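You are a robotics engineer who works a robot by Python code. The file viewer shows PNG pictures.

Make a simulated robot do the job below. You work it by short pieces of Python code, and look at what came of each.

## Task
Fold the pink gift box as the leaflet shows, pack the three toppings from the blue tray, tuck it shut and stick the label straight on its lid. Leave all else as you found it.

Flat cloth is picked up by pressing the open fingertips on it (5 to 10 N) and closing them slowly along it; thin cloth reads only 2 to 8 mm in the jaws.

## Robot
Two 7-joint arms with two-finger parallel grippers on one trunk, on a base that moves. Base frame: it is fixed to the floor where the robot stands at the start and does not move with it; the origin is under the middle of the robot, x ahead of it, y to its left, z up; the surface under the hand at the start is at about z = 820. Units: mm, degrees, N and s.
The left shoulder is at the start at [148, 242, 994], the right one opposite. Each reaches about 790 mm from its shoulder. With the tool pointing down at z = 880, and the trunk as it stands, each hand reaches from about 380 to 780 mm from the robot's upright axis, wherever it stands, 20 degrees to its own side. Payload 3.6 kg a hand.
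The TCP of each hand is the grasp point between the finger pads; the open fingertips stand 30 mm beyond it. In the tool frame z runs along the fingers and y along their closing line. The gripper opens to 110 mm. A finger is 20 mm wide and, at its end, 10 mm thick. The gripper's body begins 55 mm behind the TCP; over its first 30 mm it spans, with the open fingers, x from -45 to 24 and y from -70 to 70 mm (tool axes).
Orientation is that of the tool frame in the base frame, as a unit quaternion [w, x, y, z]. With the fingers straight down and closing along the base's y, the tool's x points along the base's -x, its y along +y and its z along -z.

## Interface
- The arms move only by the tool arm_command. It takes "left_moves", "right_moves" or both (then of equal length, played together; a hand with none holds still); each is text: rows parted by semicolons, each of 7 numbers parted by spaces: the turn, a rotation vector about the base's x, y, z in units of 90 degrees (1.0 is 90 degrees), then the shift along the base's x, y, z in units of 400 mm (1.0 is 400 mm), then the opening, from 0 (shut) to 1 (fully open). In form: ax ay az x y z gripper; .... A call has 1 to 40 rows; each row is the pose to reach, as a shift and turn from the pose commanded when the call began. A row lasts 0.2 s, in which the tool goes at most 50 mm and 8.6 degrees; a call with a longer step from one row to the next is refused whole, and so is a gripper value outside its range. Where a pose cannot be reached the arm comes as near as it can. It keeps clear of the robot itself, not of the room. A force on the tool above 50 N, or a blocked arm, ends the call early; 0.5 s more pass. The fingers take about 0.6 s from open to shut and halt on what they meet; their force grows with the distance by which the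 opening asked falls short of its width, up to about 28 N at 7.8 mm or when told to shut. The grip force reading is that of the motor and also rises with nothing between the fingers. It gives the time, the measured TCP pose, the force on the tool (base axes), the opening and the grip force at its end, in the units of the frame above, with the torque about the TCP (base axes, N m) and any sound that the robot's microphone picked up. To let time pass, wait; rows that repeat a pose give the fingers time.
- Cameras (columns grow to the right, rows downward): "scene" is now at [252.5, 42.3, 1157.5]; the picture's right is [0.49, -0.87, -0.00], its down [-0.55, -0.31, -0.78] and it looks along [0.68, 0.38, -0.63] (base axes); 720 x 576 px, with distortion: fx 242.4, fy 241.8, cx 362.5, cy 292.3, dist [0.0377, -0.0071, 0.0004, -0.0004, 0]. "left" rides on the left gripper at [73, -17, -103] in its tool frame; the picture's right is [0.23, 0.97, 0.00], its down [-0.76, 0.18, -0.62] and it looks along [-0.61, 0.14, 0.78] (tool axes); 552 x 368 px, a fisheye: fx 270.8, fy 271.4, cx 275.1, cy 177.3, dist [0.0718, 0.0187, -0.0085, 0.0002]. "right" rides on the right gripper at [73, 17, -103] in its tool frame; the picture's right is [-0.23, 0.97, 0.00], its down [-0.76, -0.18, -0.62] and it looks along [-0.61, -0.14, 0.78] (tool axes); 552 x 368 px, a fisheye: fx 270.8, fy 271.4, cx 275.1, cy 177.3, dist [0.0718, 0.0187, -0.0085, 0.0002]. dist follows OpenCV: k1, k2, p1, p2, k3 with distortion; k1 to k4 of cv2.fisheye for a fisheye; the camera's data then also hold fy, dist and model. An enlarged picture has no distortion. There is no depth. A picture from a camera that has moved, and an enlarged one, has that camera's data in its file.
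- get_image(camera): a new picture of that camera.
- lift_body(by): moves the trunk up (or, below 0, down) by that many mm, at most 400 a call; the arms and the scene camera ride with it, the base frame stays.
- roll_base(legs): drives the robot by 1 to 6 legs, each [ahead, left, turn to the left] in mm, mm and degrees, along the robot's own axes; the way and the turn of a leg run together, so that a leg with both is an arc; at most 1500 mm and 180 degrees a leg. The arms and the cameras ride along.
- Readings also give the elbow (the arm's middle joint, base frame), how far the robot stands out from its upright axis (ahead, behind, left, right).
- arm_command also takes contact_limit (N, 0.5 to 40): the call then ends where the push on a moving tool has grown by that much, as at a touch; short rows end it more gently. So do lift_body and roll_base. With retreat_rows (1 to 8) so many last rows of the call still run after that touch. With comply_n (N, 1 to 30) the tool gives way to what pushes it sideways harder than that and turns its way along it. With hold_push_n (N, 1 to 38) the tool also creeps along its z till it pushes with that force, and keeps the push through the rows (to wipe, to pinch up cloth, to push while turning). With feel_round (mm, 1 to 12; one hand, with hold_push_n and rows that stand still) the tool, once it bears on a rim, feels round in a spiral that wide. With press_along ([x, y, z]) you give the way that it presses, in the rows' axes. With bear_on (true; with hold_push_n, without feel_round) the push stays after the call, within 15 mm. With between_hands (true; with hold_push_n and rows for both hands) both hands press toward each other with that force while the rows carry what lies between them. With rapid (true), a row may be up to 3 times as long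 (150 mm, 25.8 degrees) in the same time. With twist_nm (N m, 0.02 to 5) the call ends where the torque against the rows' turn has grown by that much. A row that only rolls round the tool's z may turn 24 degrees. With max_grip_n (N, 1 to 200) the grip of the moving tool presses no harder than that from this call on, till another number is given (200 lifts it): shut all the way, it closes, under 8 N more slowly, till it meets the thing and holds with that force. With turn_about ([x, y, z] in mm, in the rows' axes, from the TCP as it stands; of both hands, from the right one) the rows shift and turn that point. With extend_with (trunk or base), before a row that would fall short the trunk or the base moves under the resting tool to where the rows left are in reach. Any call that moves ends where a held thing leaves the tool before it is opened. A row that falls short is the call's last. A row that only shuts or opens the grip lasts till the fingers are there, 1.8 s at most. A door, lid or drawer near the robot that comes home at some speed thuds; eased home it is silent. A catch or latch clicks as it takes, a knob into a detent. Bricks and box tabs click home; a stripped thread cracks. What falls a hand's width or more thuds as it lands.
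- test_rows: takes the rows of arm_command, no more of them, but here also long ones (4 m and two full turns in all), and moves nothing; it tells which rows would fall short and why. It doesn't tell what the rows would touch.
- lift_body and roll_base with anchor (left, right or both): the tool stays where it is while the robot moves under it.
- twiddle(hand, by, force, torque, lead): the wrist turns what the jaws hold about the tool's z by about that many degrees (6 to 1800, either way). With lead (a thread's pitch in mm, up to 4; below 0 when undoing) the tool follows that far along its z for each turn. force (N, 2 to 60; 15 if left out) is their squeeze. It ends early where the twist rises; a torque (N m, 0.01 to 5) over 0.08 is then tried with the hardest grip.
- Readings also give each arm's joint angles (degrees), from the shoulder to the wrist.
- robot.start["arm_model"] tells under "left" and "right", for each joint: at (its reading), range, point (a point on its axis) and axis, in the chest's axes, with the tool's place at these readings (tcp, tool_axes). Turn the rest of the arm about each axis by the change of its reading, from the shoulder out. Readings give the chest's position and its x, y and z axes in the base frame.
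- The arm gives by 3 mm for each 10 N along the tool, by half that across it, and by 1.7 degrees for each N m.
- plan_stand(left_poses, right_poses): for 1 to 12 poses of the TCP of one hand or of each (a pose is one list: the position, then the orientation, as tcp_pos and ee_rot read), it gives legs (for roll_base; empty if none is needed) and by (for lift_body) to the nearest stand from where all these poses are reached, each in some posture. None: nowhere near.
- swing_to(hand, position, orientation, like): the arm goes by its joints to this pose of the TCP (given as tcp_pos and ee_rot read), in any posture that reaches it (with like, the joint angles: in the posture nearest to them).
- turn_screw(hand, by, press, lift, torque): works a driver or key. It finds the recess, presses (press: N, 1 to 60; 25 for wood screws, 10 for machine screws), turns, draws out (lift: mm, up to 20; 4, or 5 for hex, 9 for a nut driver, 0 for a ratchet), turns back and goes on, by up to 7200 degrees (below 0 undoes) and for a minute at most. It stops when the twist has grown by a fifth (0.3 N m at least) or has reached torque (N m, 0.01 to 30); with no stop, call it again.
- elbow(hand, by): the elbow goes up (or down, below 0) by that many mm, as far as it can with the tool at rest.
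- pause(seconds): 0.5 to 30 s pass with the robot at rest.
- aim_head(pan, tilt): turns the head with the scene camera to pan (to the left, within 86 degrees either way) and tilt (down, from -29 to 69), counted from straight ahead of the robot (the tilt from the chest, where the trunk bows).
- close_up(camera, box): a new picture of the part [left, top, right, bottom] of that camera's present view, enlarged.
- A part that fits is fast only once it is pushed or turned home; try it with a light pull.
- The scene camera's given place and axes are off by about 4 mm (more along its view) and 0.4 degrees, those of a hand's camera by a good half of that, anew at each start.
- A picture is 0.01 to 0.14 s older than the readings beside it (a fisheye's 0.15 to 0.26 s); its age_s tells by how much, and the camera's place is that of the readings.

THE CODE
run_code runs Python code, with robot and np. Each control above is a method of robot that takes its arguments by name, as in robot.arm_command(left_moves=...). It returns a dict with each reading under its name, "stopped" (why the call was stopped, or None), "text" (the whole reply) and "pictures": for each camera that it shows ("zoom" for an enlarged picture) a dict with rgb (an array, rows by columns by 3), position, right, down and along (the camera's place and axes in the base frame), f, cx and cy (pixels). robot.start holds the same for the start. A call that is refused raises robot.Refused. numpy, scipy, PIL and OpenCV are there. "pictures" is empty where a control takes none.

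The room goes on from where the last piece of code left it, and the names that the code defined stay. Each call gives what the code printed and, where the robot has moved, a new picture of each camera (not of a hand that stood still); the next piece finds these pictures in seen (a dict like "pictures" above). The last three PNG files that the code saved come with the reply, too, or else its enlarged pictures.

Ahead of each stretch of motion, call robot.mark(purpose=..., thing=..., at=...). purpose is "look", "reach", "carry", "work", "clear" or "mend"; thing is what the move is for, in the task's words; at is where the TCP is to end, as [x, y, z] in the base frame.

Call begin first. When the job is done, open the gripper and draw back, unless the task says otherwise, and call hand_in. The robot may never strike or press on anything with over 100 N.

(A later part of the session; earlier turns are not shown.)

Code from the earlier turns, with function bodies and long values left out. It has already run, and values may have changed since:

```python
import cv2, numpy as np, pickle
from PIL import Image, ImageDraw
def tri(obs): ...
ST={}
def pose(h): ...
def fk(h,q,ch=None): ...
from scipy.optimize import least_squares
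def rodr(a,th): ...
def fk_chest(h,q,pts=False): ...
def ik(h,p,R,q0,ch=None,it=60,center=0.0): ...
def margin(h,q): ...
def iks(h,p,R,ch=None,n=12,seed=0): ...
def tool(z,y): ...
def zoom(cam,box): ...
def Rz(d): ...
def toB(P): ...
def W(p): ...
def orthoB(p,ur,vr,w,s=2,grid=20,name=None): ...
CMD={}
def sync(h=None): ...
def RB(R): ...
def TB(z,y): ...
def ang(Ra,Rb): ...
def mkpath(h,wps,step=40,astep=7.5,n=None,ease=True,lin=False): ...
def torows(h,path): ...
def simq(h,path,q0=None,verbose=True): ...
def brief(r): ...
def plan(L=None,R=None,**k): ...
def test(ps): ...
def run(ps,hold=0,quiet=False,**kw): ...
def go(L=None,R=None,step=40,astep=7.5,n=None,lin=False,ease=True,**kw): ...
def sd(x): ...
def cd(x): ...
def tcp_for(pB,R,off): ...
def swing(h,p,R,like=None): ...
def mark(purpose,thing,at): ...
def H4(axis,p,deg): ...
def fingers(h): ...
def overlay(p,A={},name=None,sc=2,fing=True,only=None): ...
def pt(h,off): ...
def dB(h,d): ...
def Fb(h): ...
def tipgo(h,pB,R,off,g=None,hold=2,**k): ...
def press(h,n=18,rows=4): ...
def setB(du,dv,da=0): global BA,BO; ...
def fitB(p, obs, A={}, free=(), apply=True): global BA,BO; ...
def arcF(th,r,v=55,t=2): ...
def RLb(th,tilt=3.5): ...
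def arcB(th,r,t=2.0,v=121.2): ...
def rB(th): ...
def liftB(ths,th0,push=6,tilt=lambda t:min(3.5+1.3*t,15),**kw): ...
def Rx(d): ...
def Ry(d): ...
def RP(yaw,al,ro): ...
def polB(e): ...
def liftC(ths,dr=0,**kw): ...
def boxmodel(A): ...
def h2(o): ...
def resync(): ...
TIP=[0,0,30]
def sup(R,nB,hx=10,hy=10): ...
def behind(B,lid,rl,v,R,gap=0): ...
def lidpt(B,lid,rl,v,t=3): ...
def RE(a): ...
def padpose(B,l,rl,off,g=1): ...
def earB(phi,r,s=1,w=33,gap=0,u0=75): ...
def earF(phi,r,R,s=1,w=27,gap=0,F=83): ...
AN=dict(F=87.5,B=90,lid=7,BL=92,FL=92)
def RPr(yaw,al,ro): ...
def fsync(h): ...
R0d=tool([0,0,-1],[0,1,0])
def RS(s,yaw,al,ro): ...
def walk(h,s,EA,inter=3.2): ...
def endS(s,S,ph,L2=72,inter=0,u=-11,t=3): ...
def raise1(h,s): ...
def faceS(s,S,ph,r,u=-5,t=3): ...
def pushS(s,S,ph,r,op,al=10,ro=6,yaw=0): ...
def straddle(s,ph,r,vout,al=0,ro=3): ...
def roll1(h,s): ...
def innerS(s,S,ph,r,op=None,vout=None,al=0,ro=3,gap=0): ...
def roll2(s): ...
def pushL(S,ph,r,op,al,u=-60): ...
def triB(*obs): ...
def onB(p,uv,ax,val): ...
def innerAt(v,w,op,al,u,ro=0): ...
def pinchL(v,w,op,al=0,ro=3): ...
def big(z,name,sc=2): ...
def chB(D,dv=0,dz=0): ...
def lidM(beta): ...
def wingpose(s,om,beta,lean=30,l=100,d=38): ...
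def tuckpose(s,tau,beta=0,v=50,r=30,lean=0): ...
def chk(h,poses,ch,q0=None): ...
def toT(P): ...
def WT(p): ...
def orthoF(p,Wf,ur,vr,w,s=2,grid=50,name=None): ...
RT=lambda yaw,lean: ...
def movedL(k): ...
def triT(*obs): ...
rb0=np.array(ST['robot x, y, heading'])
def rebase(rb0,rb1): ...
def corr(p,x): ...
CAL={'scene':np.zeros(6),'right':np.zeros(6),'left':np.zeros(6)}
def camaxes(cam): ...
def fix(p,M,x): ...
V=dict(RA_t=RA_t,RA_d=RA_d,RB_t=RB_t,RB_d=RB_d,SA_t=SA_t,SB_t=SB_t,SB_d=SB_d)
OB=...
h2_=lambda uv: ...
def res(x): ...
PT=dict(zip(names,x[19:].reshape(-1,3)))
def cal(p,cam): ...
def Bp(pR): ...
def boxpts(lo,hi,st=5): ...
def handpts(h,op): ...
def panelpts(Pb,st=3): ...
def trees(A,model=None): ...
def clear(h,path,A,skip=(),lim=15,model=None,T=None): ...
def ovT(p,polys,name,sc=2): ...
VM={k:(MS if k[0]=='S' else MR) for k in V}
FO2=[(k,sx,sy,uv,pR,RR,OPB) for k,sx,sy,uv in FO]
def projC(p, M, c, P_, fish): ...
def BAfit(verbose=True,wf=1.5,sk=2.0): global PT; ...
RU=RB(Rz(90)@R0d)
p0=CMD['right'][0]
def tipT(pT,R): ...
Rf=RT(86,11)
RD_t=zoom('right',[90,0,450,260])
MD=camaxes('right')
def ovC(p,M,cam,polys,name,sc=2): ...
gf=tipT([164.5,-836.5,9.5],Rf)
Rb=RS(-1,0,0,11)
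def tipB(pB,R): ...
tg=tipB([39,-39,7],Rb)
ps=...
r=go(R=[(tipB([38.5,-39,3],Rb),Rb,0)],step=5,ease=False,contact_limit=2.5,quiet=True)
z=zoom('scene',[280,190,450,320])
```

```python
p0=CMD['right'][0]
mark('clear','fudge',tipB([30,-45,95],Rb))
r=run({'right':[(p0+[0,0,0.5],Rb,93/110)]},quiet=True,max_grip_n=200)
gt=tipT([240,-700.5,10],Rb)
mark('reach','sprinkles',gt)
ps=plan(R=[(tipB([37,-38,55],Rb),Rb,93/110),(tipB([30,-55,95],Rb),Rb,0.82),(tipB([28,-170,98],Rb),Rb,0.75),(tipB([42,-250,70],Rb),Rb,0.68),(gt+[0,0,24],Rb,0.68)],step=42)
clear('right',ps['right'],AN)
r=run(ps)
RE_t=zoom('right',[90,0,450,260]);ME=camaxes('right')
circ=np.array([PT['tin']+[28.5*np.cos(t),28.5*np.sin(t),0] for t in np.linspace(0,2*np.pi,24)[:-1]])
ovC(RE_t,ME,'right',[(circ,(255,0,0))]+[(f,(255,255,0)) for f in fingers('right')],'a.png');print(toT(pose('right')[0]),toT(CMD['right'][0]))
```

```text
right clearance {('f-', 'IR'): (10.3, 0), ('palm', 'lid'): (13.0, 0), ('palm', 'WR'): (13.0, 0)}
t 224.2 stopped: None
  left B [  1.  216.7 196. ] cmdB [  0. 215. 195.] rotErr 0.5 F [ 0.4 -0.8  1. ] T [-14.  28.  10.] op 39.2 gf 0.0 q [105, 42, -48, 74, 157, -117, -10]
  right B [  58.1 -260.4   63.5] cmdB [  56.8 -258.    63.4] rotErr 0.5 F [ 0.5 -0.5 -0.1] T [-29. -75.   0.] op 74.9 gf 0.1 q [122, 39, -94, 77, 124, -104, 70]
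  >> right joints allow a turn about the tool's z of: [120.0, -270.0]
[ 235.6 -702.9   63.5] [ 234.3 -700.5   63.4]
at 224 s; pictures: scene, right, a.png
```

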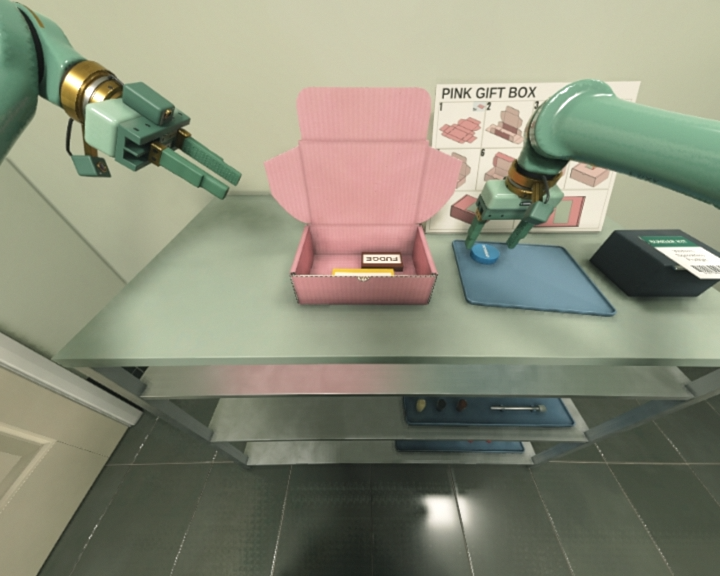

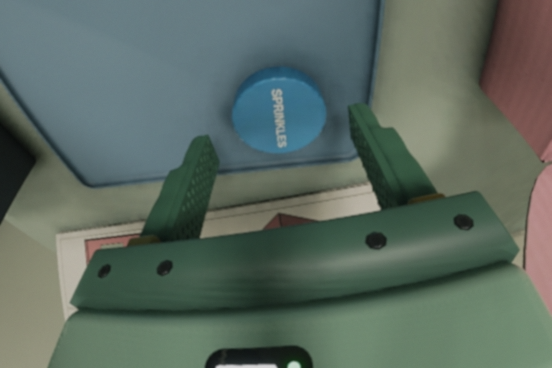

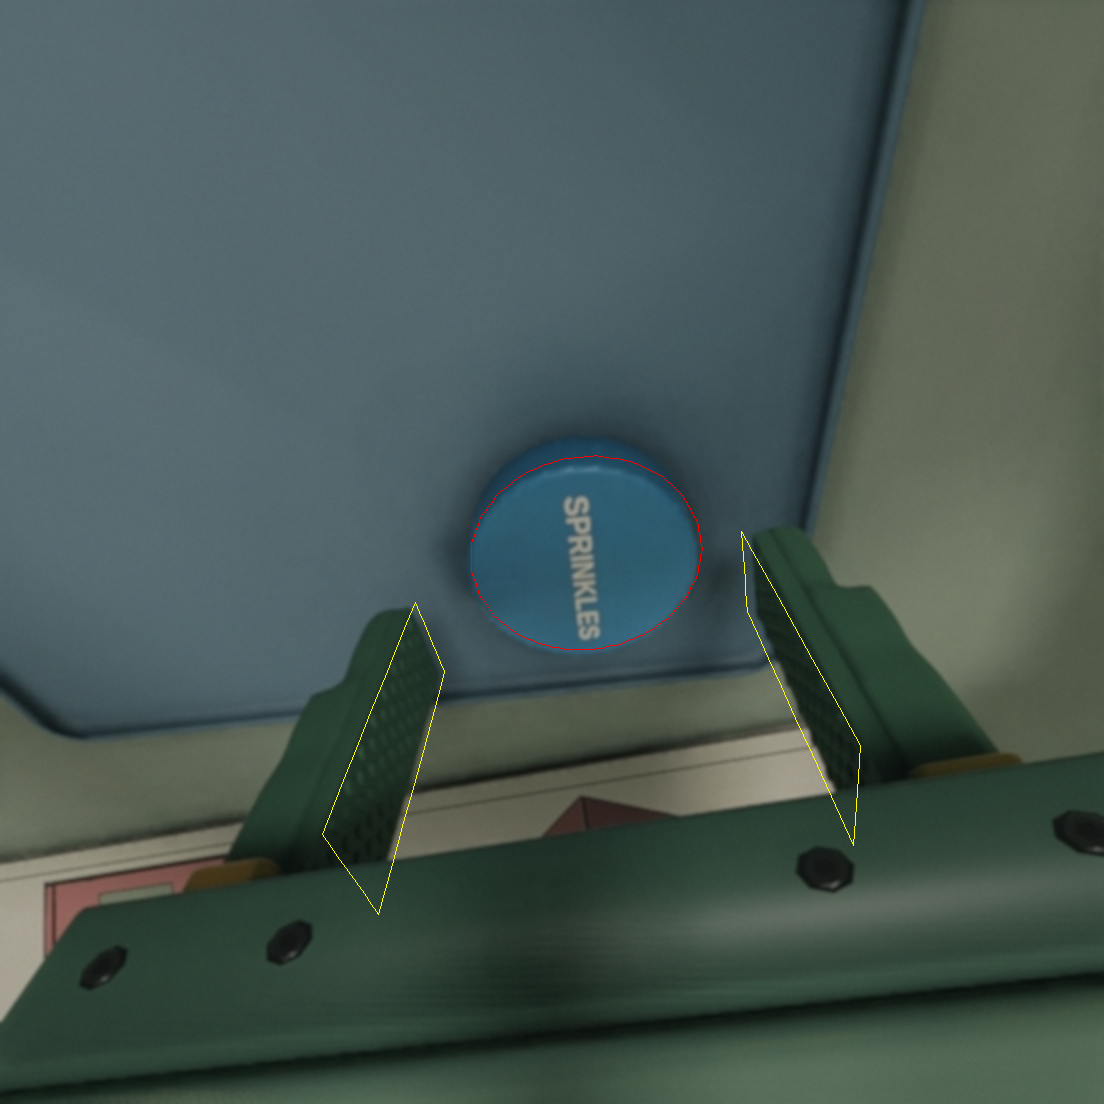

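```python
gt=tipT([241,-700,9.5],Rb)
r=go(R=[(gt+[0,0,12],Rb,0.66)],step=14,quiet=True)
r=go(R=[(gt,Rb,0.66)],step=5,ease=False,contact_limit=4,quiet=True);print(toT(pose('right')[0]),toT(gt),Fb('right'),r['stopped'])
r=run({'right':[(CMD['right'][0],Rb,0)]},max_grip_n=15,quiet=True);print(ST['right_opening'],ST['right_gripper_force'],Fb('right'),toT(pose('right')[0]))
tg=tipB([38.5,52,7],Rb)
ps=plan(R=[(tipB([52,-255,50],Rb),Rb,0),(tipB([28,-185,97],Rb),Rb,0),(tipB([26,-70,100],Rb),Rb,0),(tipB([34,40,85],Rb),Rb,0),(tipB([38.5,52,55],Rb),Rb,0),(tipB([38.5,52,18],Rb),Rb,0)],step=40)
clear('right',[(p,R,0.55) for p,R,g in ps['right']],AN)
print([ (toB(p+R@np.array([0,0,30])).round().tolist()) for p,R,g in ps['right']])
if 50<ST['right_opening']<62:
    mark('carry','sprinkles',tg)
    r=run(ps,quiet=True);print(pt('right',TIP),Fb('right'),r['stopped'],ST['right_opening'])
    z=zoom('scene',[280,190,450,320]);big(z,'b.png',1)
```

```text
[ 236.6 -700.9   39.5] [ 235.3 -700.    38.9] [-0.4  0.6  0.5] None
54.2 13.9 [-0.1 -0.3 -0.8] [ 235.4 -702.1   39.8]
right clearance {('palm', 'WR'): (10.6, 1), ('f+', 'IL'): (11.8, 10), ('palm', 'lid'): (12.4, 10), ('palm', 'WL'): (12.4, 10), ('f+', 'base'): (13.2, 10), ('f-', 'base'): (13.2, 10)}
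[[55.0, -257.0, 39.0], [46.0, -247.0, 65.0], [34.0, -212.0, 90.0], [26.0, -171.0, 98.0], [25.0, -126.0, 99.0], [26.0, -79.0, 100.0], [27.0, -31.0, 98.0], [30.0, 15.0, 93.0], [35.0, 43.0, 82.0], [39.0, 52.0, 47.0], [39.0, 52.0, 18.0]]
[39.3 50.3 17.9] [-0.4  0.9  1. ] None 54.2
at 231 s; pictures: scene, right, b.png
```

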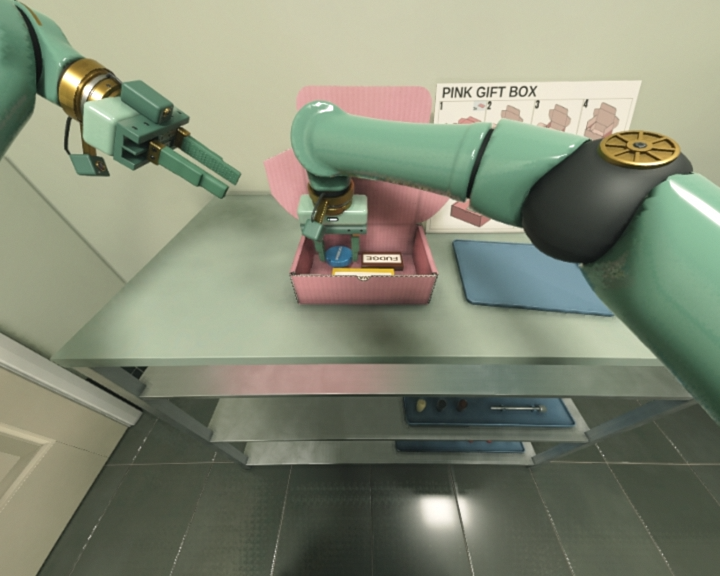

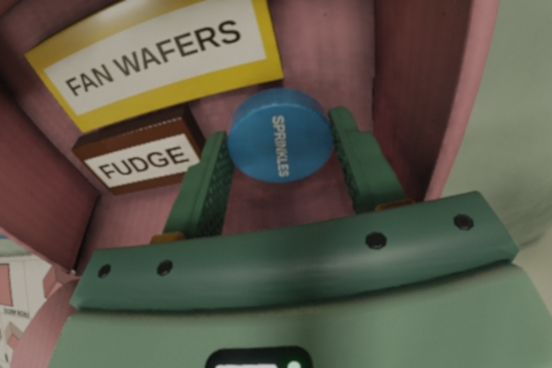

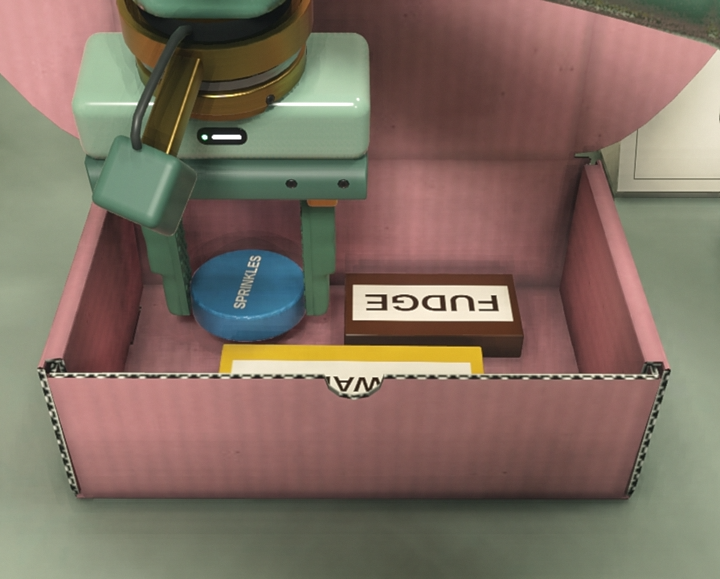

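```python
r=go(R=[(tipB([38.5,52,3],Rb),Rb,0)],step=5,ease=False,contact_limit=2.5,quiet=True);print(pt('right',TIP),Fb('right'),r['stopped'])
CMD['right']=(CMD['right'][0],Rb,0);p0=CMD['right'][0]
pRw,RRw=Bp(wingpose(-1,0,0))
mark('clear','sprinkles',W([15,-225,205]))
r=run({'right':[(p0+[0,0,0.5],Rb,63/110)]},quiet=True,max_grip_n=200)
ps=plan(R=[(tipB([36,52,50],Rb),Rb,63/110),(tipB([20,35,100],Rb),Rb,0.55),(W([-10,-80,165]),RB(Rz(35)@Ry(-18)@R0d),0.45),(W([15,-225,205]),RRw,0.36)],step=42)
clear('right',ps['right'],AN);test(ps)
r=run(ps)
```

```text
[39.8 48.   6.9] [ 0.5 -0.1 -0.2] stopped in row 3 (right hand): the force on the tool changed by as much as was asked; the commanded pose now lies on the row's line, as far along as the tool got
right clearance {('f+', 'IL'): (10.6, 0), ('palm', 'lid'): (13.6, 0), ('palm', 'WL'): (13.6, 0)}
right sim: err 0.0 minmargin 6 jump 11 [ 120.   37.  -65.   65.  158. -131.   -4.] elbow [-220. -410.  226.]
16 rows: every row is in reach
t 236.3 stopped: None
  left B [  0.7 216.6 196.2] cmdB [  0. 215. 195.] rotErr 0.5 F [ 0.5  0.1 -0.4] T [ -3.  20. -10.] op 39.2 gf 0.1 q [105, 43, -48, 74, 157, -117, -10]
  right B [  15.  -223.7  205.8] cmdB [  15. -225.  205.] rotErr 0.2 F [-0.1 -0.9 -0.1] T [-31.   6. -30.] op 39.4 gf 0.1 q [120, 38, -64, 66, 158, -131, -4]
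  >> right joints allow a turn about the tool's z of: [190.0, -190.0]
at 236 s; pictures: scene, right
```

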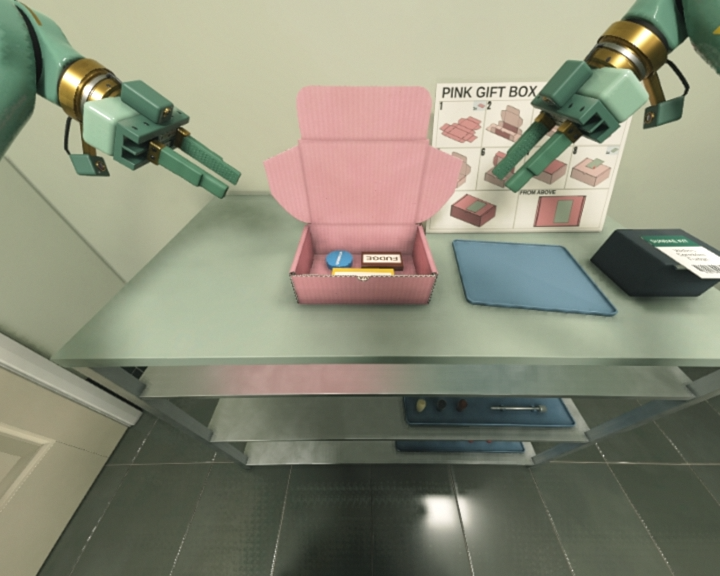

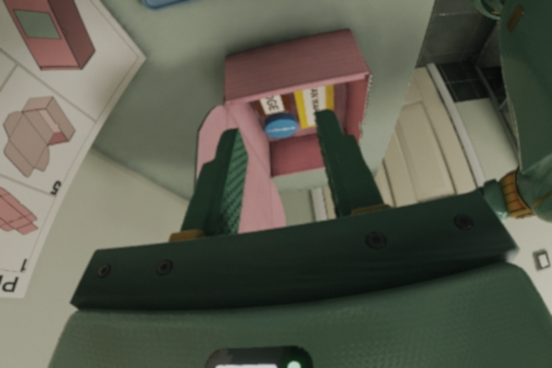

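```python
SF=zoom('scene',[250,75,480,315]);LF2=zoom('left',[170,0,400,230]);RF=zoom('right',[175,15,395,240])
MSF,MLF,MRF=camaxes('scene'),camaxes('left'),camaxes('right')
big(SF,'a.png');big(LF2,'b.png');big(RF,'c.png')
PF={h:(pose(h)[0],pose(h)[1].as_matrix(),ST[h+'_opening']) for h in('left','right')}
```

```text
at 236 s; pictures: a.png, b.png, c.png
```

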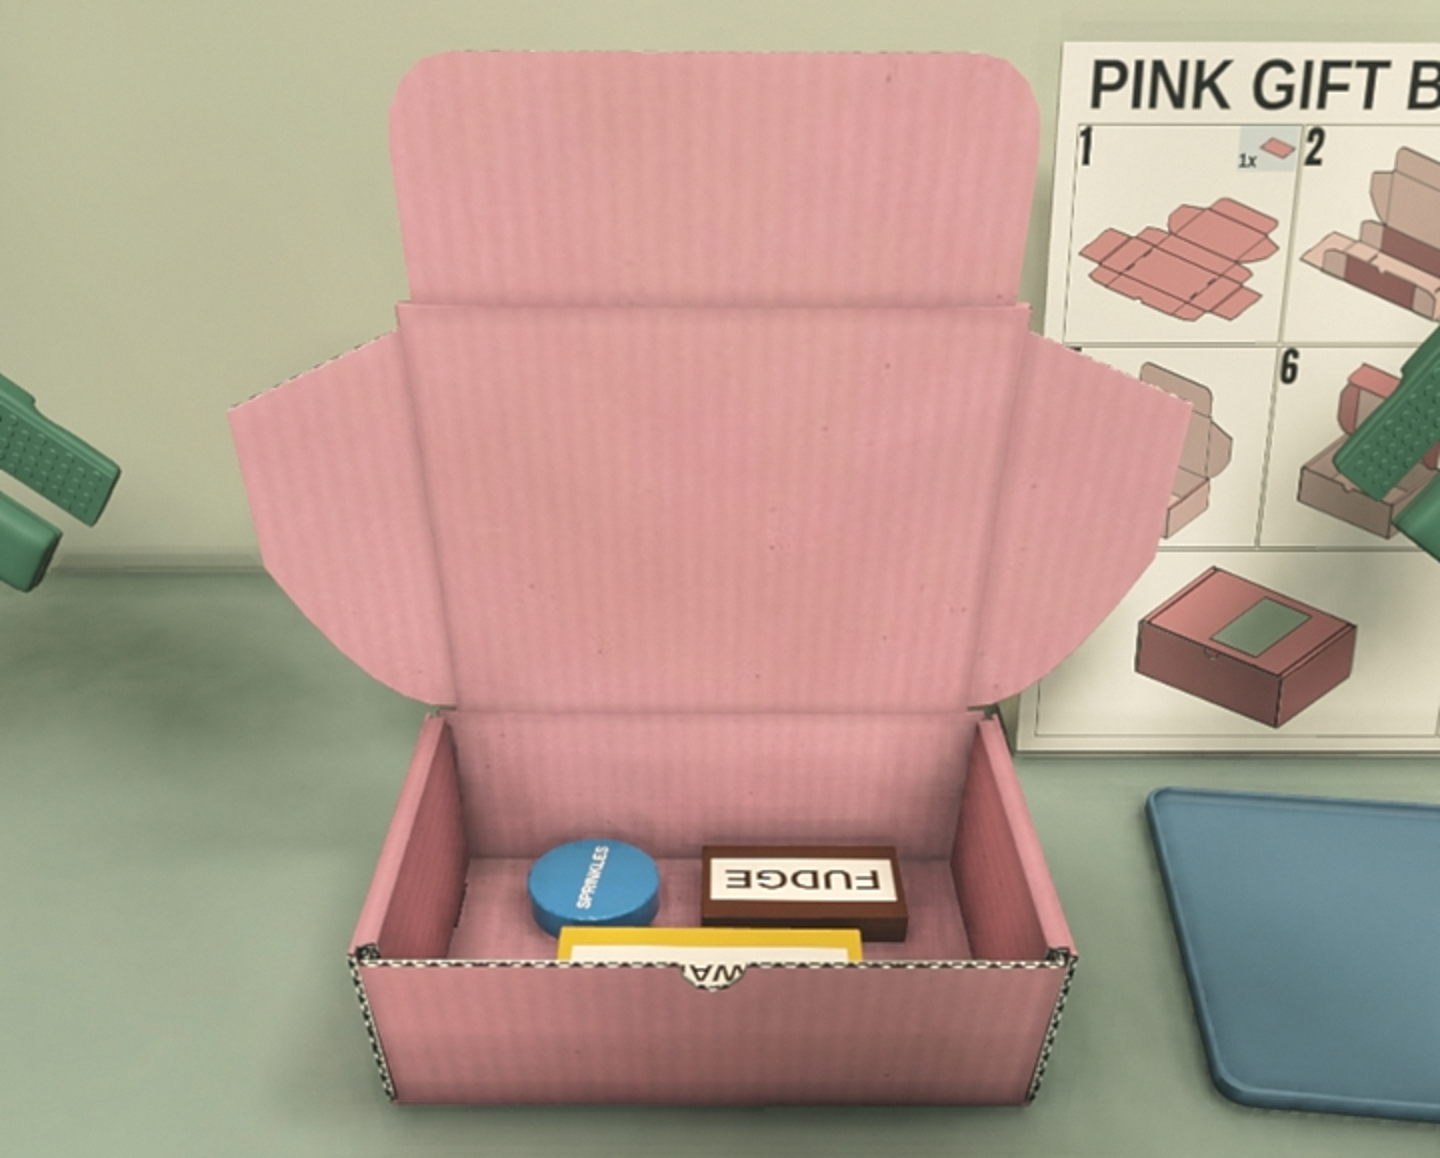

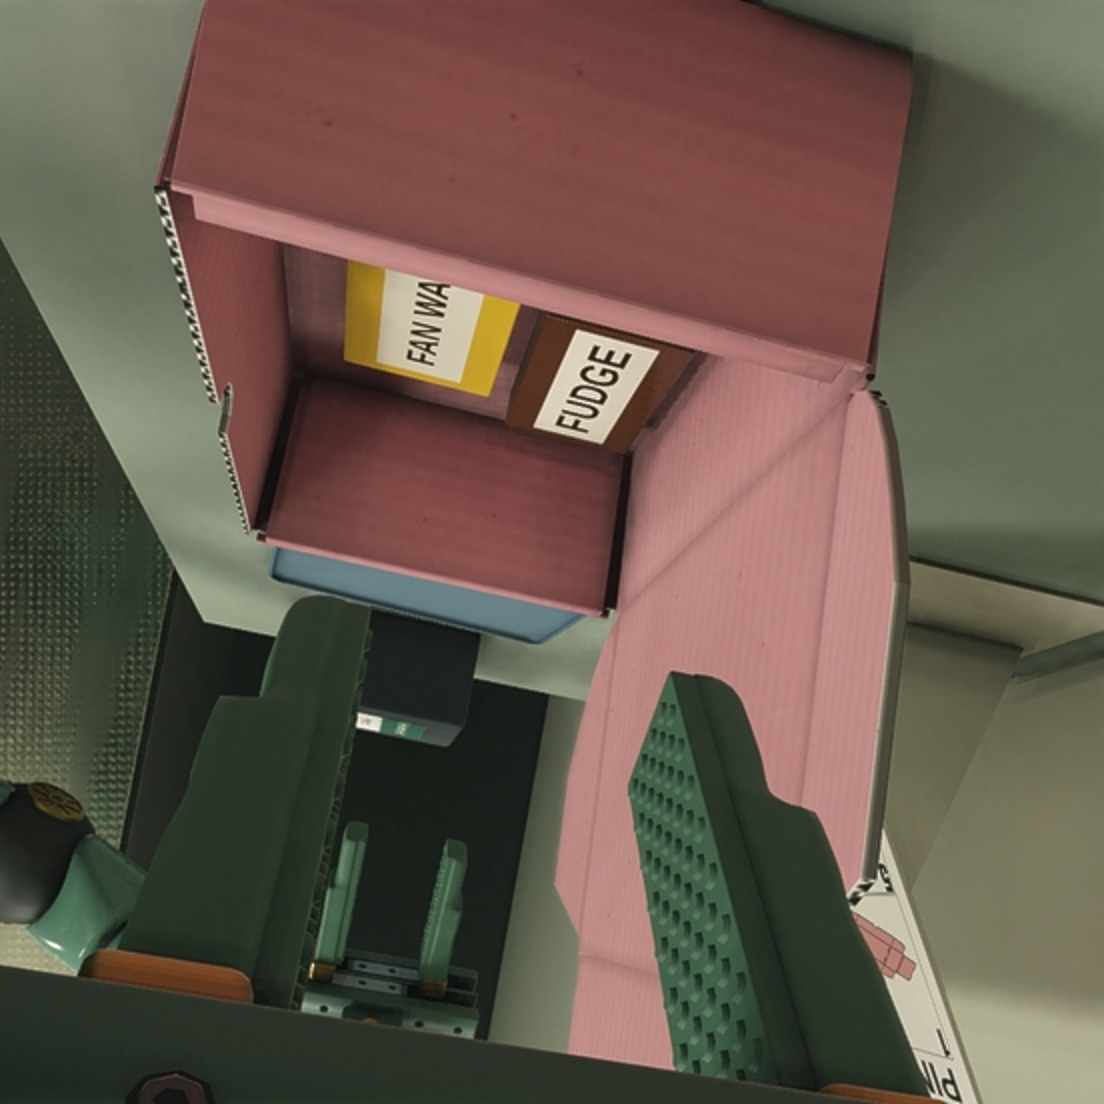

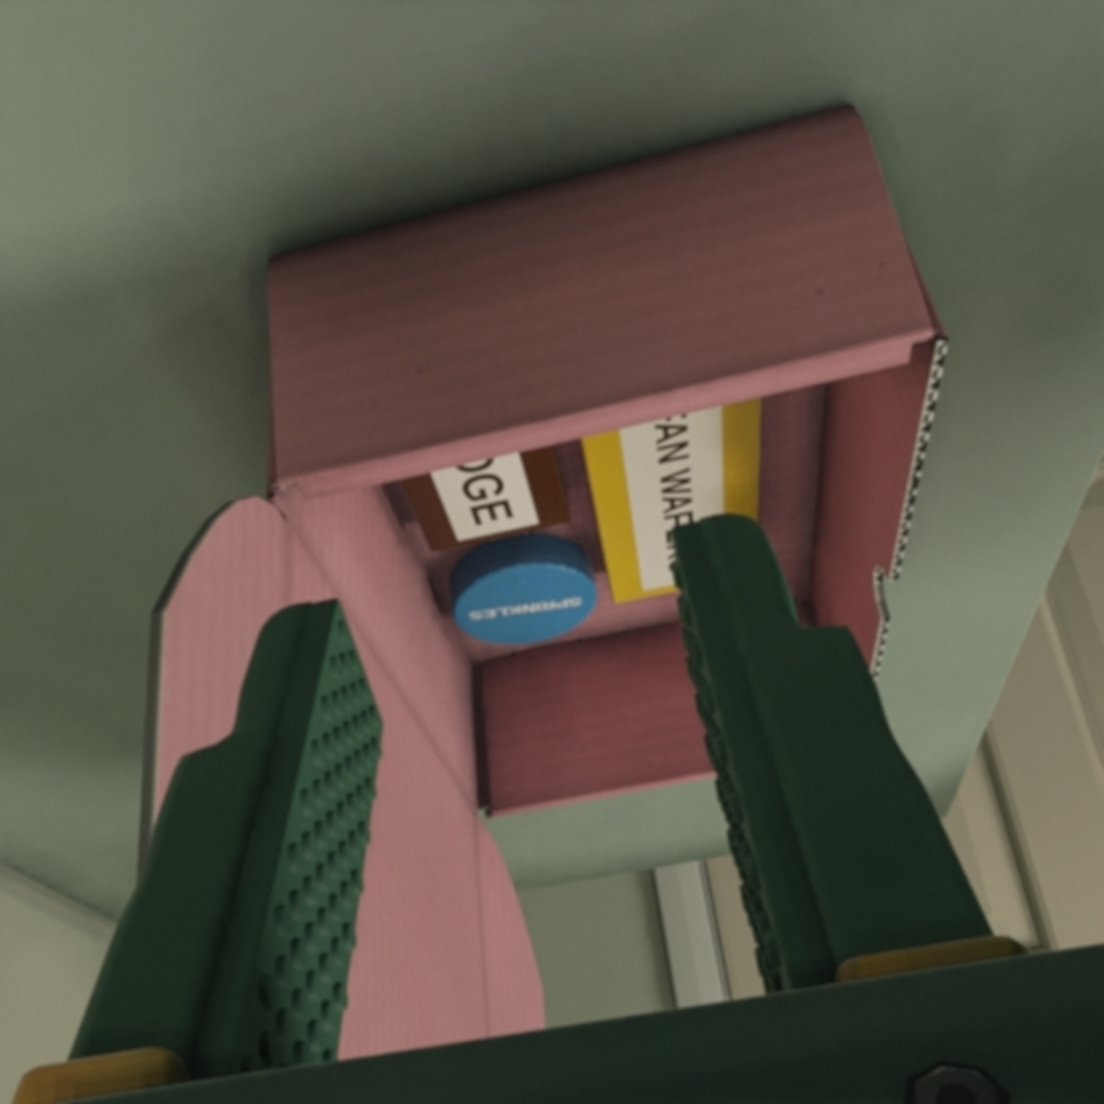

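```python
CAL['left']=np.zeros(7)
def triC(*obs):
    # obs: (picture, M, cam, uv at 2x)
    X0=tri([(p,*h2_(uv)) for p,M,c,uv in obs])[0]
    f=lambda X:np.concatenate([(projC(p,M,CAL[c],X,c!='scene')[0]-h2_(uv))*np.linalg.norm(X-p['position'])/p['f']*{'left':1,'right':0.6,'scene':0.5}[c] for p,M,c,uv in obs])
    s=least_squares(f,X0);return toB(s.x).round(1),np.abs(s.fun).max().round(1)
s_=lambda uv:(SF,MSF,'scene',uv);l_=lambda uv:(LF2,MLF,'left',uv);r_=lambda uv:(RF,MRF,'right',uv)
for n,o in {'SL top front':(s_((349,955)),l_((168,180))),'SL top back':(s_((428,715)),l_((866,367))),'F top L':(s_((360,963)),l_((160,190))),
'WL out top':(s_((228,410)),l_((868,880))),'WL out low':(s_((266,570)),l_((897,583)),r_((543,995))),'WL crease bot':(s_((456,706)),l_((852,394))),'WL 14':(s_((425,702)),l_((875,397))),
'SR top front':(s_((1077,955)),r_((933,330))),'SR top back':(s_((997,716)),r_((277,485))),'F top R':(s_((1066,963)),r_((942,342)),l_((246,531))),
'WR out top':(s_((1192,404)),l_((555,884))),'WR out low':(s_((1156,556)),r_((162,612)),l_((570,770))),'WR crease top':(s_((1029,333)),l_((580,932))),'lid top R':(s_((1030,304)),l_((578,955))),
'notch L':(s_((681,964)),l_((211,400))),'notch R':(s_((745,964)),r_((897,577)),l_((222,433))),'SR bot front':(s_((1033,1098)),r_((853,105)))}.items(): print(n,*triC(*o))
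for h in('left','right'): print(h,pt(h,[10,19.6,30]),pt(h,[-10,19.6,30]),pt(h,[10,-19.6,30]),pt(h,[-10,-19.6,30]))
print('Lrear tip',triC(s_((94,527)),l_((672,673))),triC(s_((120,468)),l_((629,790))))
print('Rrear tip',triC(s_((1382,500)),r_((338,601))),triC(s_((1333,457)),r_((383,722))))
```

```text
SL top front [-74.5 120.3  77.6] 1.8
SL top back [ 73.9 121.3  78.3] 0.9
F top L [-76.9 115.8  77.3] 2.2
WL out top [ 69.4 170.8 192.7] 2.0
WL out low [ 65.  170.3 141. ] 1.6
WL crease bot [ 76.4 110.4  79.1] 0.0
WL 14 [ 76.7 121.7  84.2] 1.6
SR top front [ -77.9 -119.    73.1] 1.4
SR top back [  77.  -115.8   72.6] 0.8
F top R [ -79.  -116.1   74.1] 1.7
WR out top [  84.5 -165.4  192.4] 0.1
WR out low [  82.2 -166.3  138. ] 0.7
WR crease top [  86.6 -105.   212.6] 1.1
lid top R [  87.1 -103.7  221.8] 0.6
notch L [-78.3  12.1  75.4] 1.0
notch R [-79.5 -14.9  74. ] 3.4
SR bot front [ -76.5 -119.9    0.2] 2.1
left [ 20.2 200.  169.3] [ 20.4 187.3 184.6] [-19.  199.9 169.4] [-18.8 187.1 184.8]
right [  -4.6 -217.3  174.8] [  -4.7 -200.   184.9] [  34.6 -217.2  174.9] [  34.5 -199.9  184.9]
Lrear tip (array([ 20.2, 206.7, 173.9]), np.float64(1.1)) (array([ 21.2, 193. , 189.2]), np.float64(3.0))
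Rrear tip (array([  34.2, -218.1,  178.5]), np.float64(0.0)) (array([  35.5, -199.7,  189. ]), np.float64(1.7))
at 236 s; pictures: none, as the robot has not moved
```

```python
SFl=zoom('scene',[150,125,260,215]);SFr=zoom('scene',[475,115,585,205]);big(SFl,'a.png');big(SFr,'b.png')
LFf=zoom('left',[200,95,350,215]);big(LFf,'c.png')
```

```text
at 236 s; pictures: a.png, b.png, c.png
```

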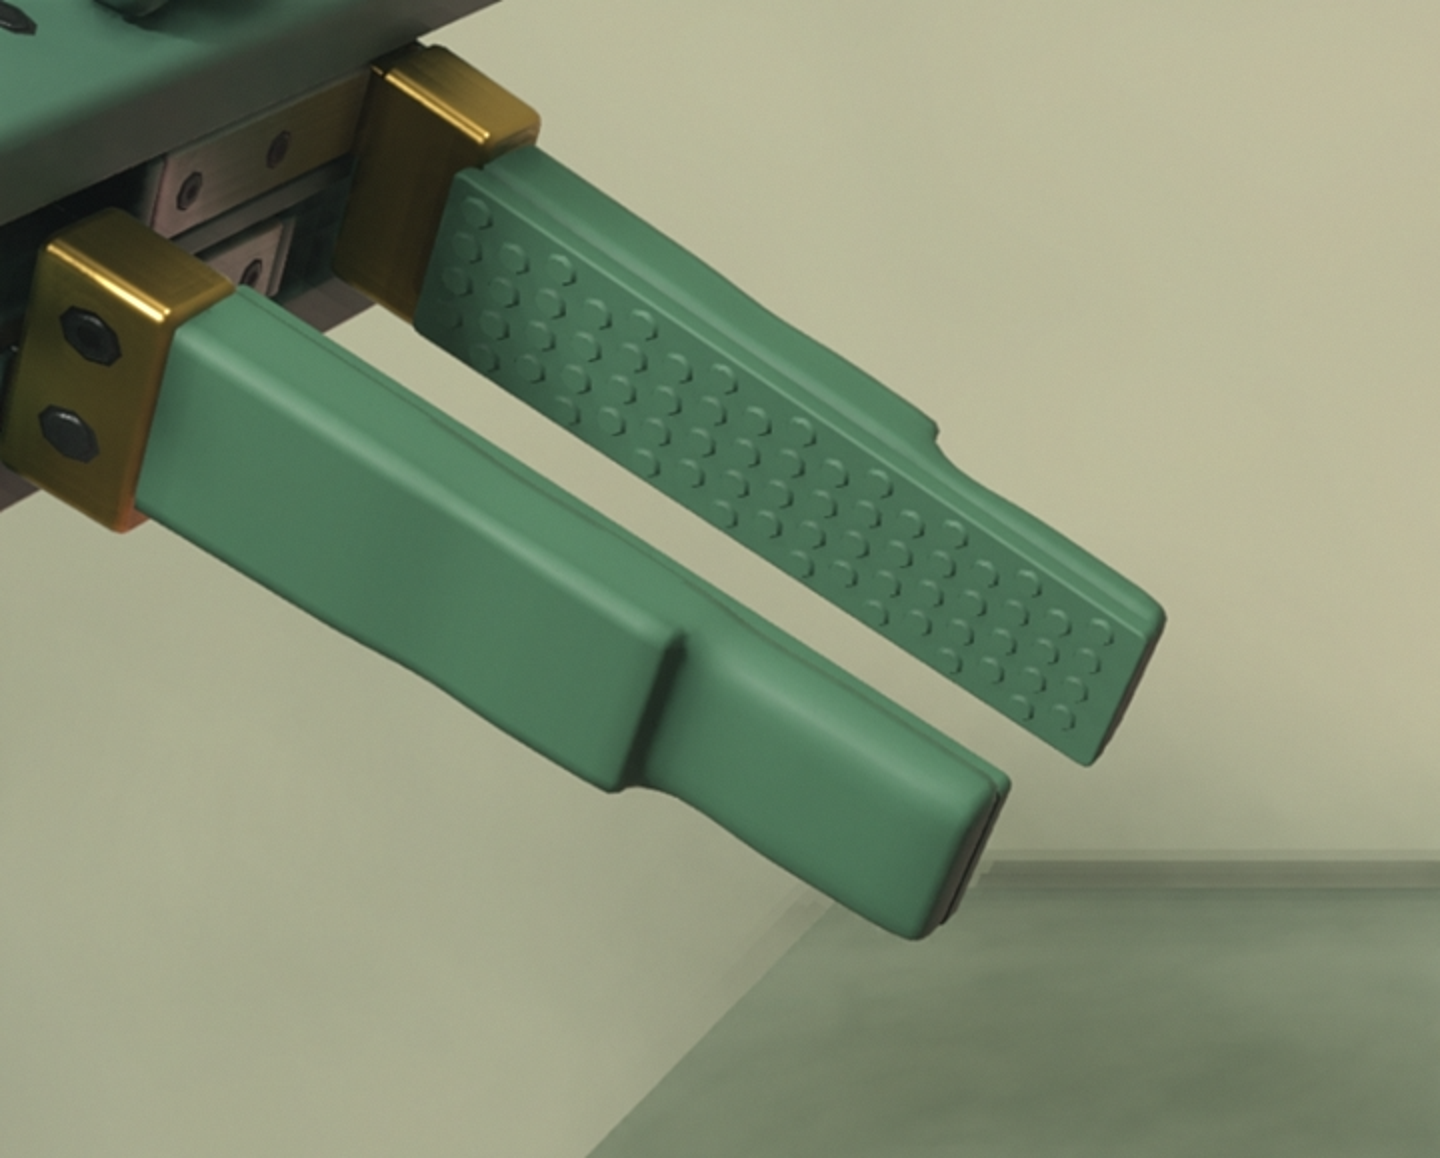

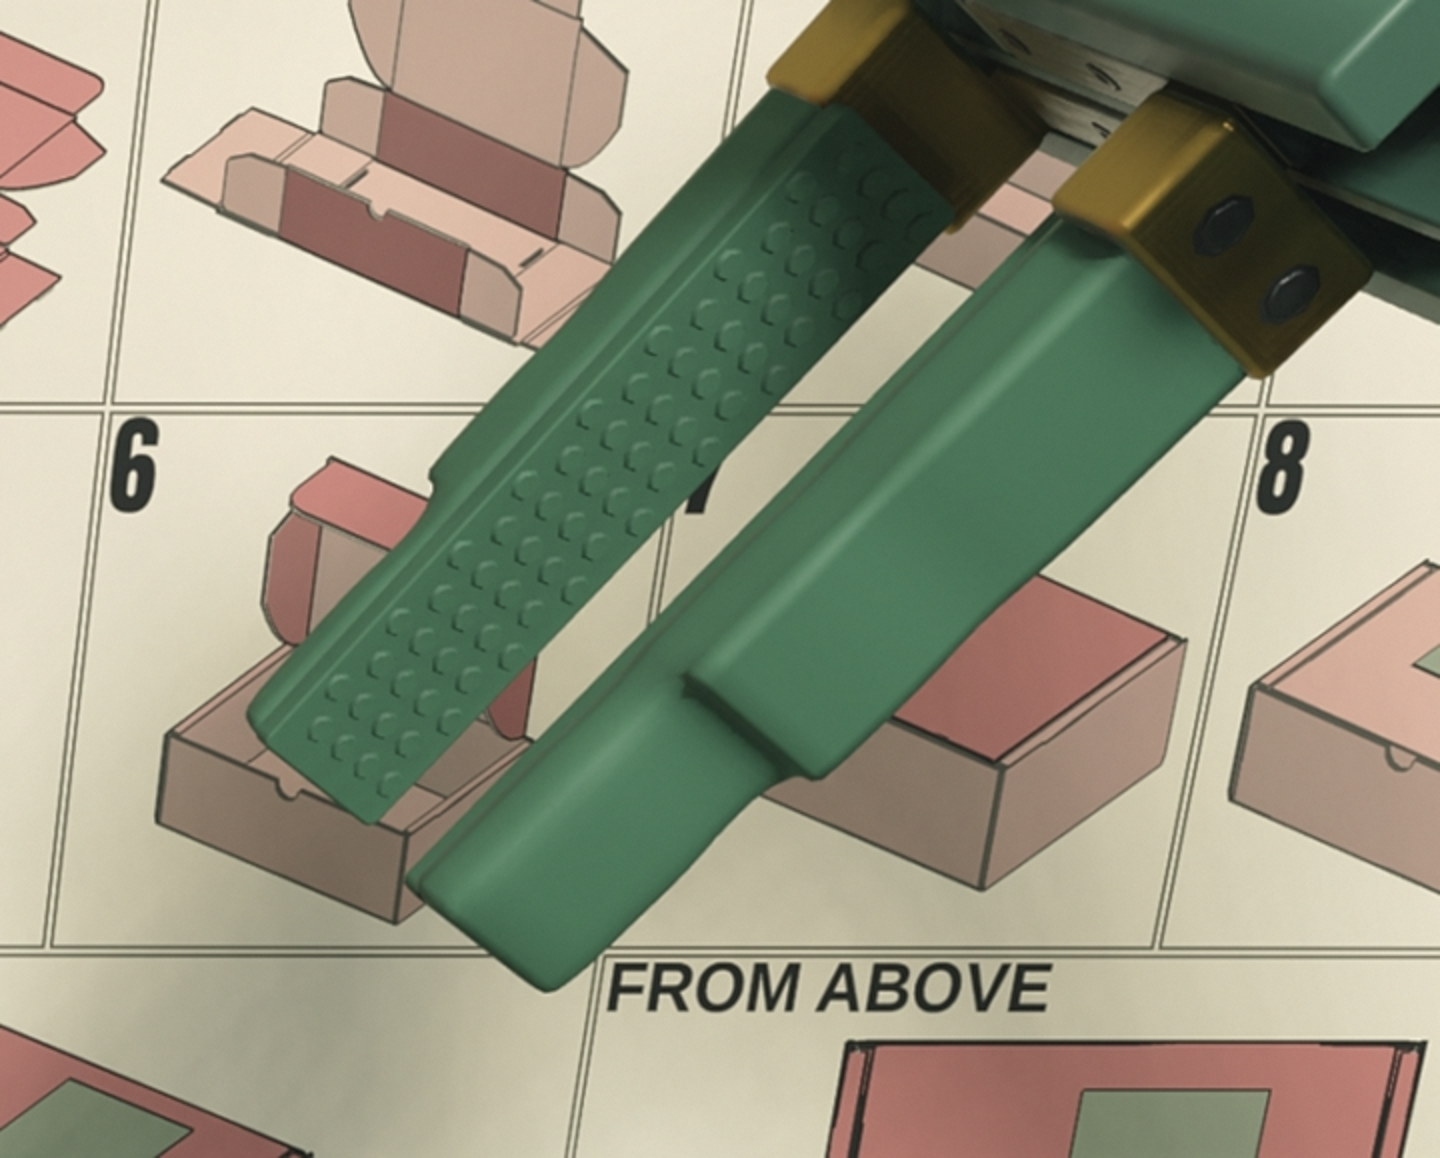

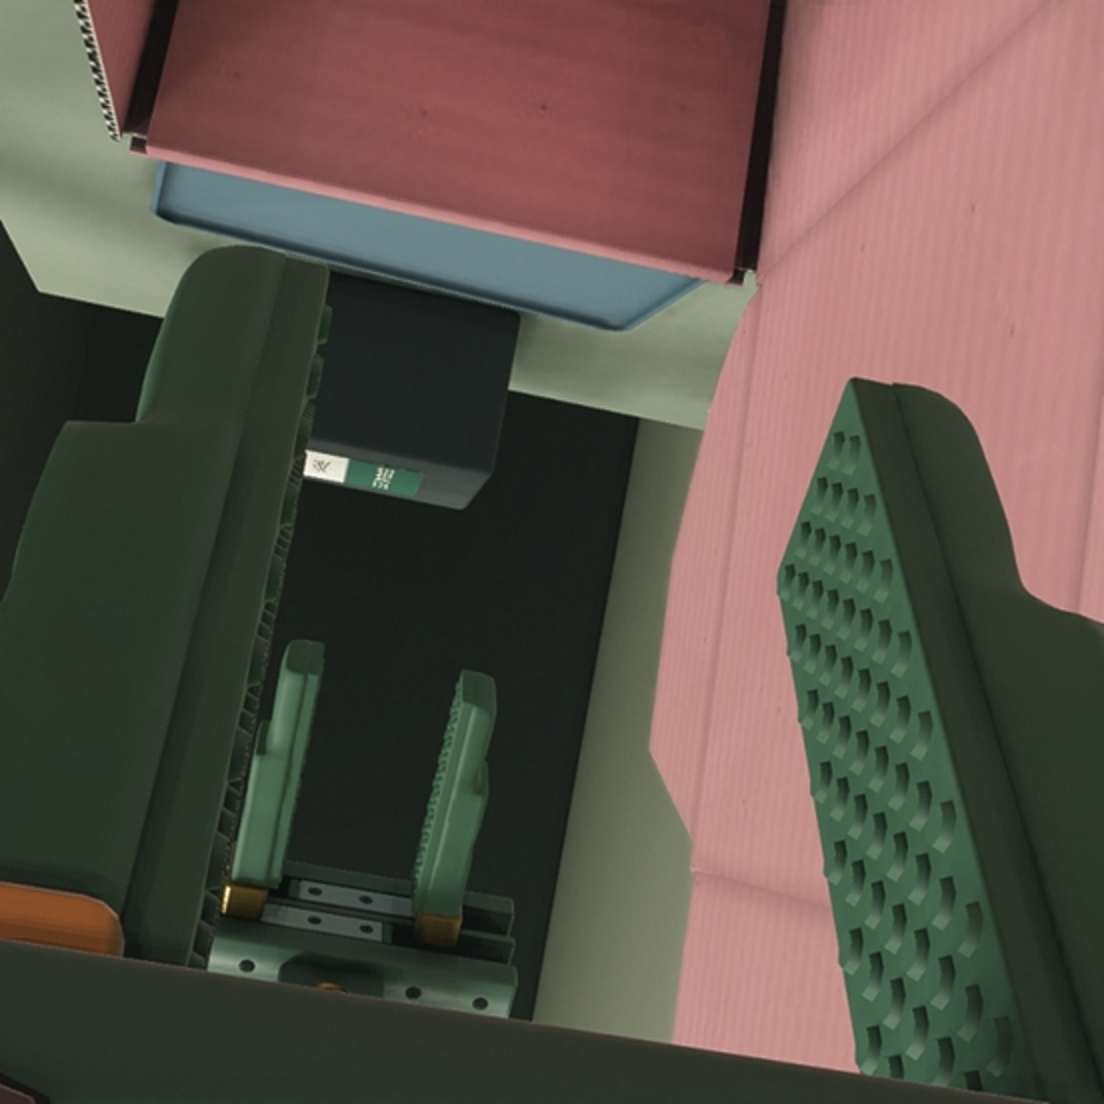

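```python
VC={k:('scene' if k[0]=='S' else 'right') for k in V}
for k,p,M,c in (('SF',SF,MSF,'scene'),('SFl',SFl,MSF,'scene'),('SFr',SFr,MSF,'scene'),('LF2',LF2,MLF,'left'),('LFf',LFf,MLF,'left'),('RF',RF,MRF,'right'),('RD_t',RD_t,MD,'right')): V[k]=p;VM[k]=M;VC[k]=c
for n,uv in dict(fBR=(386,524),fFR=(760,444),fFL=(759,614),fBL=(459,671)).items(): OB[n]['RD_t']=uv
OB.update({'SLtf':dict(SF=(349,955),LF2=(168,180)),'SLtb':dict(SF=(428,715),LF2=(866,367)),'FtL':dict(SF=(360,963),LF2=(160,190)),
'WLot':dict(SF=(228,410),LF2=(868,880)),'WLol':dict(SF=(266,570),LF2=(897,583),RF=(543,995)),'WLcb':dict(SF=(456,706),LF2=(852,394)),
'SRtf':dict(SF=(1077,955),RF=(933,330)),'SRtb':dict(SF=(997,716),RF=(277,485)),'FtR':dict(SF=(1066,963),RF=(942,342),LF2=(246,531)),
'WRot':dict(SF=(1192,404),LFf=(650,750)),'WRol':dict(SF=(1156,556),RF=(162,612),LFf=(673,556)),'WRct':dict(SF=(1029,333),LFf=(692,838)),'lidR':dict(SF=(1030,304),LFf=(691,871)),
'nL':dict(SF=(681,964),LF2=(211,400)),'SRbf':dict(SF=(1033,1098),RF=(853,105))})
OB['lBL']['LFf']=(423,472);OB['hL']['LFf']=(350,458)
FL_,FR_=PF['left'],PF['right']
FO3=FO2+[('SFl',1,1,(1087,767))+FL_,('SFl',-1,1,(1146,637))+FL_,('SFl',-1,-1,(1011,783))+FL_,('SFl',1,-1,(955,912))+FL_,
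('LFf',1,1,(851,377))+FL_,('LFf',-1,1,(778,570))+FL_,('LFf',1,-1,(329,267))+FL_,
('SFr',1,-1,(372,826))+FR_,('SFr',-1,-1,(268,745))+FR_,('SFr',-1,1,(406,879))+FR_,('RF',1,-1,(338,601))+FR_,('RF',-1,-1,(383,722))+FR_,('RF',1,1,(676,524))+FR_,
('LFf',1,1,(324,642))+FR_,('LFf',-1,1,(322,672))+FR_,('LFf',1,-1,(462,671))+FR_,('LFf',-1,-1,(462,702))+FR_]
def BA3(sk=1.0,show=None):
    global PT
    names=list(OB)
    X0=np.array([tri([(V[k],*h2_(uv)) for k,uv in OB[n].items()])[0] for n in names])
    o=np.r_[rb0[:2],0];ci={'scene':0,'right':7,'left':14}
    sig={k:max(0.8,p['f']/700) for k,p in V.items()}
    def res(x):
        f,dA_=x[21:24],x[24:28];X=x[28:].reshape(-1,3);out=[]
        def pr(k,P_):
            if k[1]=='A': P_=o+Rz(-dA_[3])@(P_-dA_[:3]-o)
            i=ci[VC[k]];return projC(V[k],VM[k],x[i:i+7],P_,VC[k]!='scene')[0]
        for n,P_ in zip(names,X):
            for k,uv in OB[n].items(): out+=list((pr(k,P_)-h2_(uv))/sig[k])
        for k,sx,sy,uv,p_,R_,op in FO3: out+=list((pr(k,p_+R_@[sx*(10+f[0]),sy*(op/2+f[1]),30+f[2]])-h2_(uv))/sig[k]/1.3)
        out+=list(x[:7]/[3,3,6,.4,.4,.4,sk])+list(x[7:14]/[2,2,3,.25,.25,.25,sk])+list(x[14:21]/[2,2,3,.25,.25,.25,sk])+list(f/[1,.7,1])+list(dA_/[2,2,.5,.15])+[(X[names.index('dBL')][2]-821.5)/1.5]
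        return np.array(out)
    s=least_squares(res,np.r_[np.zeros(28),X0.ravel()],loss='soft_l1',f_scale=1.5);x=s.x
    print('rms',np.sqrt(np.mean(s.fun**2)),'f',x[21:24],'A',x[24:28].round(2))
    for c,i in ci.items(): CAL[c]=x[i:i+7].copy();print(c,CAL[c].round(2).tolist())
    PT=dict(zip(names,x[28:].reshape(-1,3)))
    for n in names: print(n,(toT if n[0] in 'wfthdb' or n in('lFL','lFR','lBL','lBR') else toB)(PT[n]).round(1),end='; ')
    i=0;print()
    for n in names:
        for k in OB[n]:
            if np.abs(s.fun[i:i+2]).max()>3: print('  res',n,k,s.fun[i:i+2].round(1))
            i+=2
    for o_ in FO3:
        if np.abs(s.fun[i:i+2]).max()>2: print('  fres',o_[:3],s.fun[i:i+2].round(1))
        i+=2
BA3()
```

```text
rms 1.4877153022085057 f [-0.5  1.3 -2.4] A [ 0.8 -4.5 -0.8  0.1]
scene [-0.38, 3.29, -8.82, 0.12, -0.04, -0.38, 1.78]
right [-2.8, 0.92, 3.33, 0.27, -0.1, 0.1, -1.85]
left [-0.43, 0.83, -4.68, 0.19, 0.08, -0.13, 0.13]
wFL [ 138.7 -650.8   23.5]; wFR [ 131.3 -770.7   22.3]; wBR [ 186.3 -774.8   21.9]; wBL [ 193.7 -654.3   23.3]; wFLb [ 138.2 -650.8   10.4]; wFRb [ 131.3 -771.2    7.7]; fFL [ 124.6 -810.1   21.5]; fFR [ 121.  -858.3   21.6]; fBL [ 209.4 -816.9   21.3]; fBR [ 205.4 -865.2   21.9]; fFLb [ 124.8 -810.5    7.6]; tin [ 240.4 -703.8   21.9]; lFL [  90.7 -947.1   77.8]; lFR [   89.8 -1024.2    78.6]; lBL [ 205.8 -947.1   77.2]; lBR [  205.2 -1022.1    78.7]; hL [ 172.2 -948.    77.3]; hR [  170.5 -1022.8    78.9]; dBL [ 233.8 -927.     1. ]; bar [ 115.5 -935.6   74.8]; SLtf [-77.2 116.8  73.7]; SLtb [ 76.6 117.1  73.4]; FtL [-79.6 112.3  73.5]; WLot [ 72.7 166.6 191. ]; WLol [ 68.6 166.4 138.5]; WLcb [ 79.1 106.   74.4]; SRtf [ -76.8 -120.2   73.8]; SRtb [  77.5 -118.7   73.5]; FtR [ -79.6 -115.6   73.5]; WRot [  85.3 -168.   191.3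]; WRol [  82.5 -168.7  138.3]; WRct [  87.2 -107.1  212.5]; lidR [  88.3 -106.1  220.7]; nL [-80.2   9.1  73.2]; SRbf [ -75.7 -121.1    1.3]; 
  res wFR RB_t [ 4.8 -2.1]
  res fFL RB_t [ 3.1 -0.5]
  res fFR RB_t [ 5.7 -1.1]
  res fBL RD_t [-0.6 -3.4]
  res fBR RB_t [3.7 0. ]
  res lBR SB_d [3.2 0.5]
  res hR SB_d [4.  0.8]
  res WLol RF [-2.3 -3.2]
  res SRbf SF [2.8 5.6]
  fres ('SB_d', -1, -1) [-6.   0.9]
  fres ('SB_d', 1, -1) [-7.1  1.2]
  fres ('RB_d', 1, -1) [1.  3.5]
  fres ('RB_d', -1, -1) [0.5 3. ]
  fres ('RB_t', 1, 1) [-3.1  2.7]
  fres ('RB_t', -1, 1) [-2.4  0.4]
  fres ('SFr', 1, -1) [-2.9 -1.1]
  fres ('SFr', -1, -1) [-2.8 -1.1]
  fres ('SFr', -1, 1) [-3.4 -0.5]
  fres ('RF', 1, -1) [-4.3 -0.3]
  fres ('RF', -1, -1) [-4.4  1.2]
  fres ('RF', 1, 1) [-4.3  1.6]
at 236 s; pictures: none, as the robot has not moved
```

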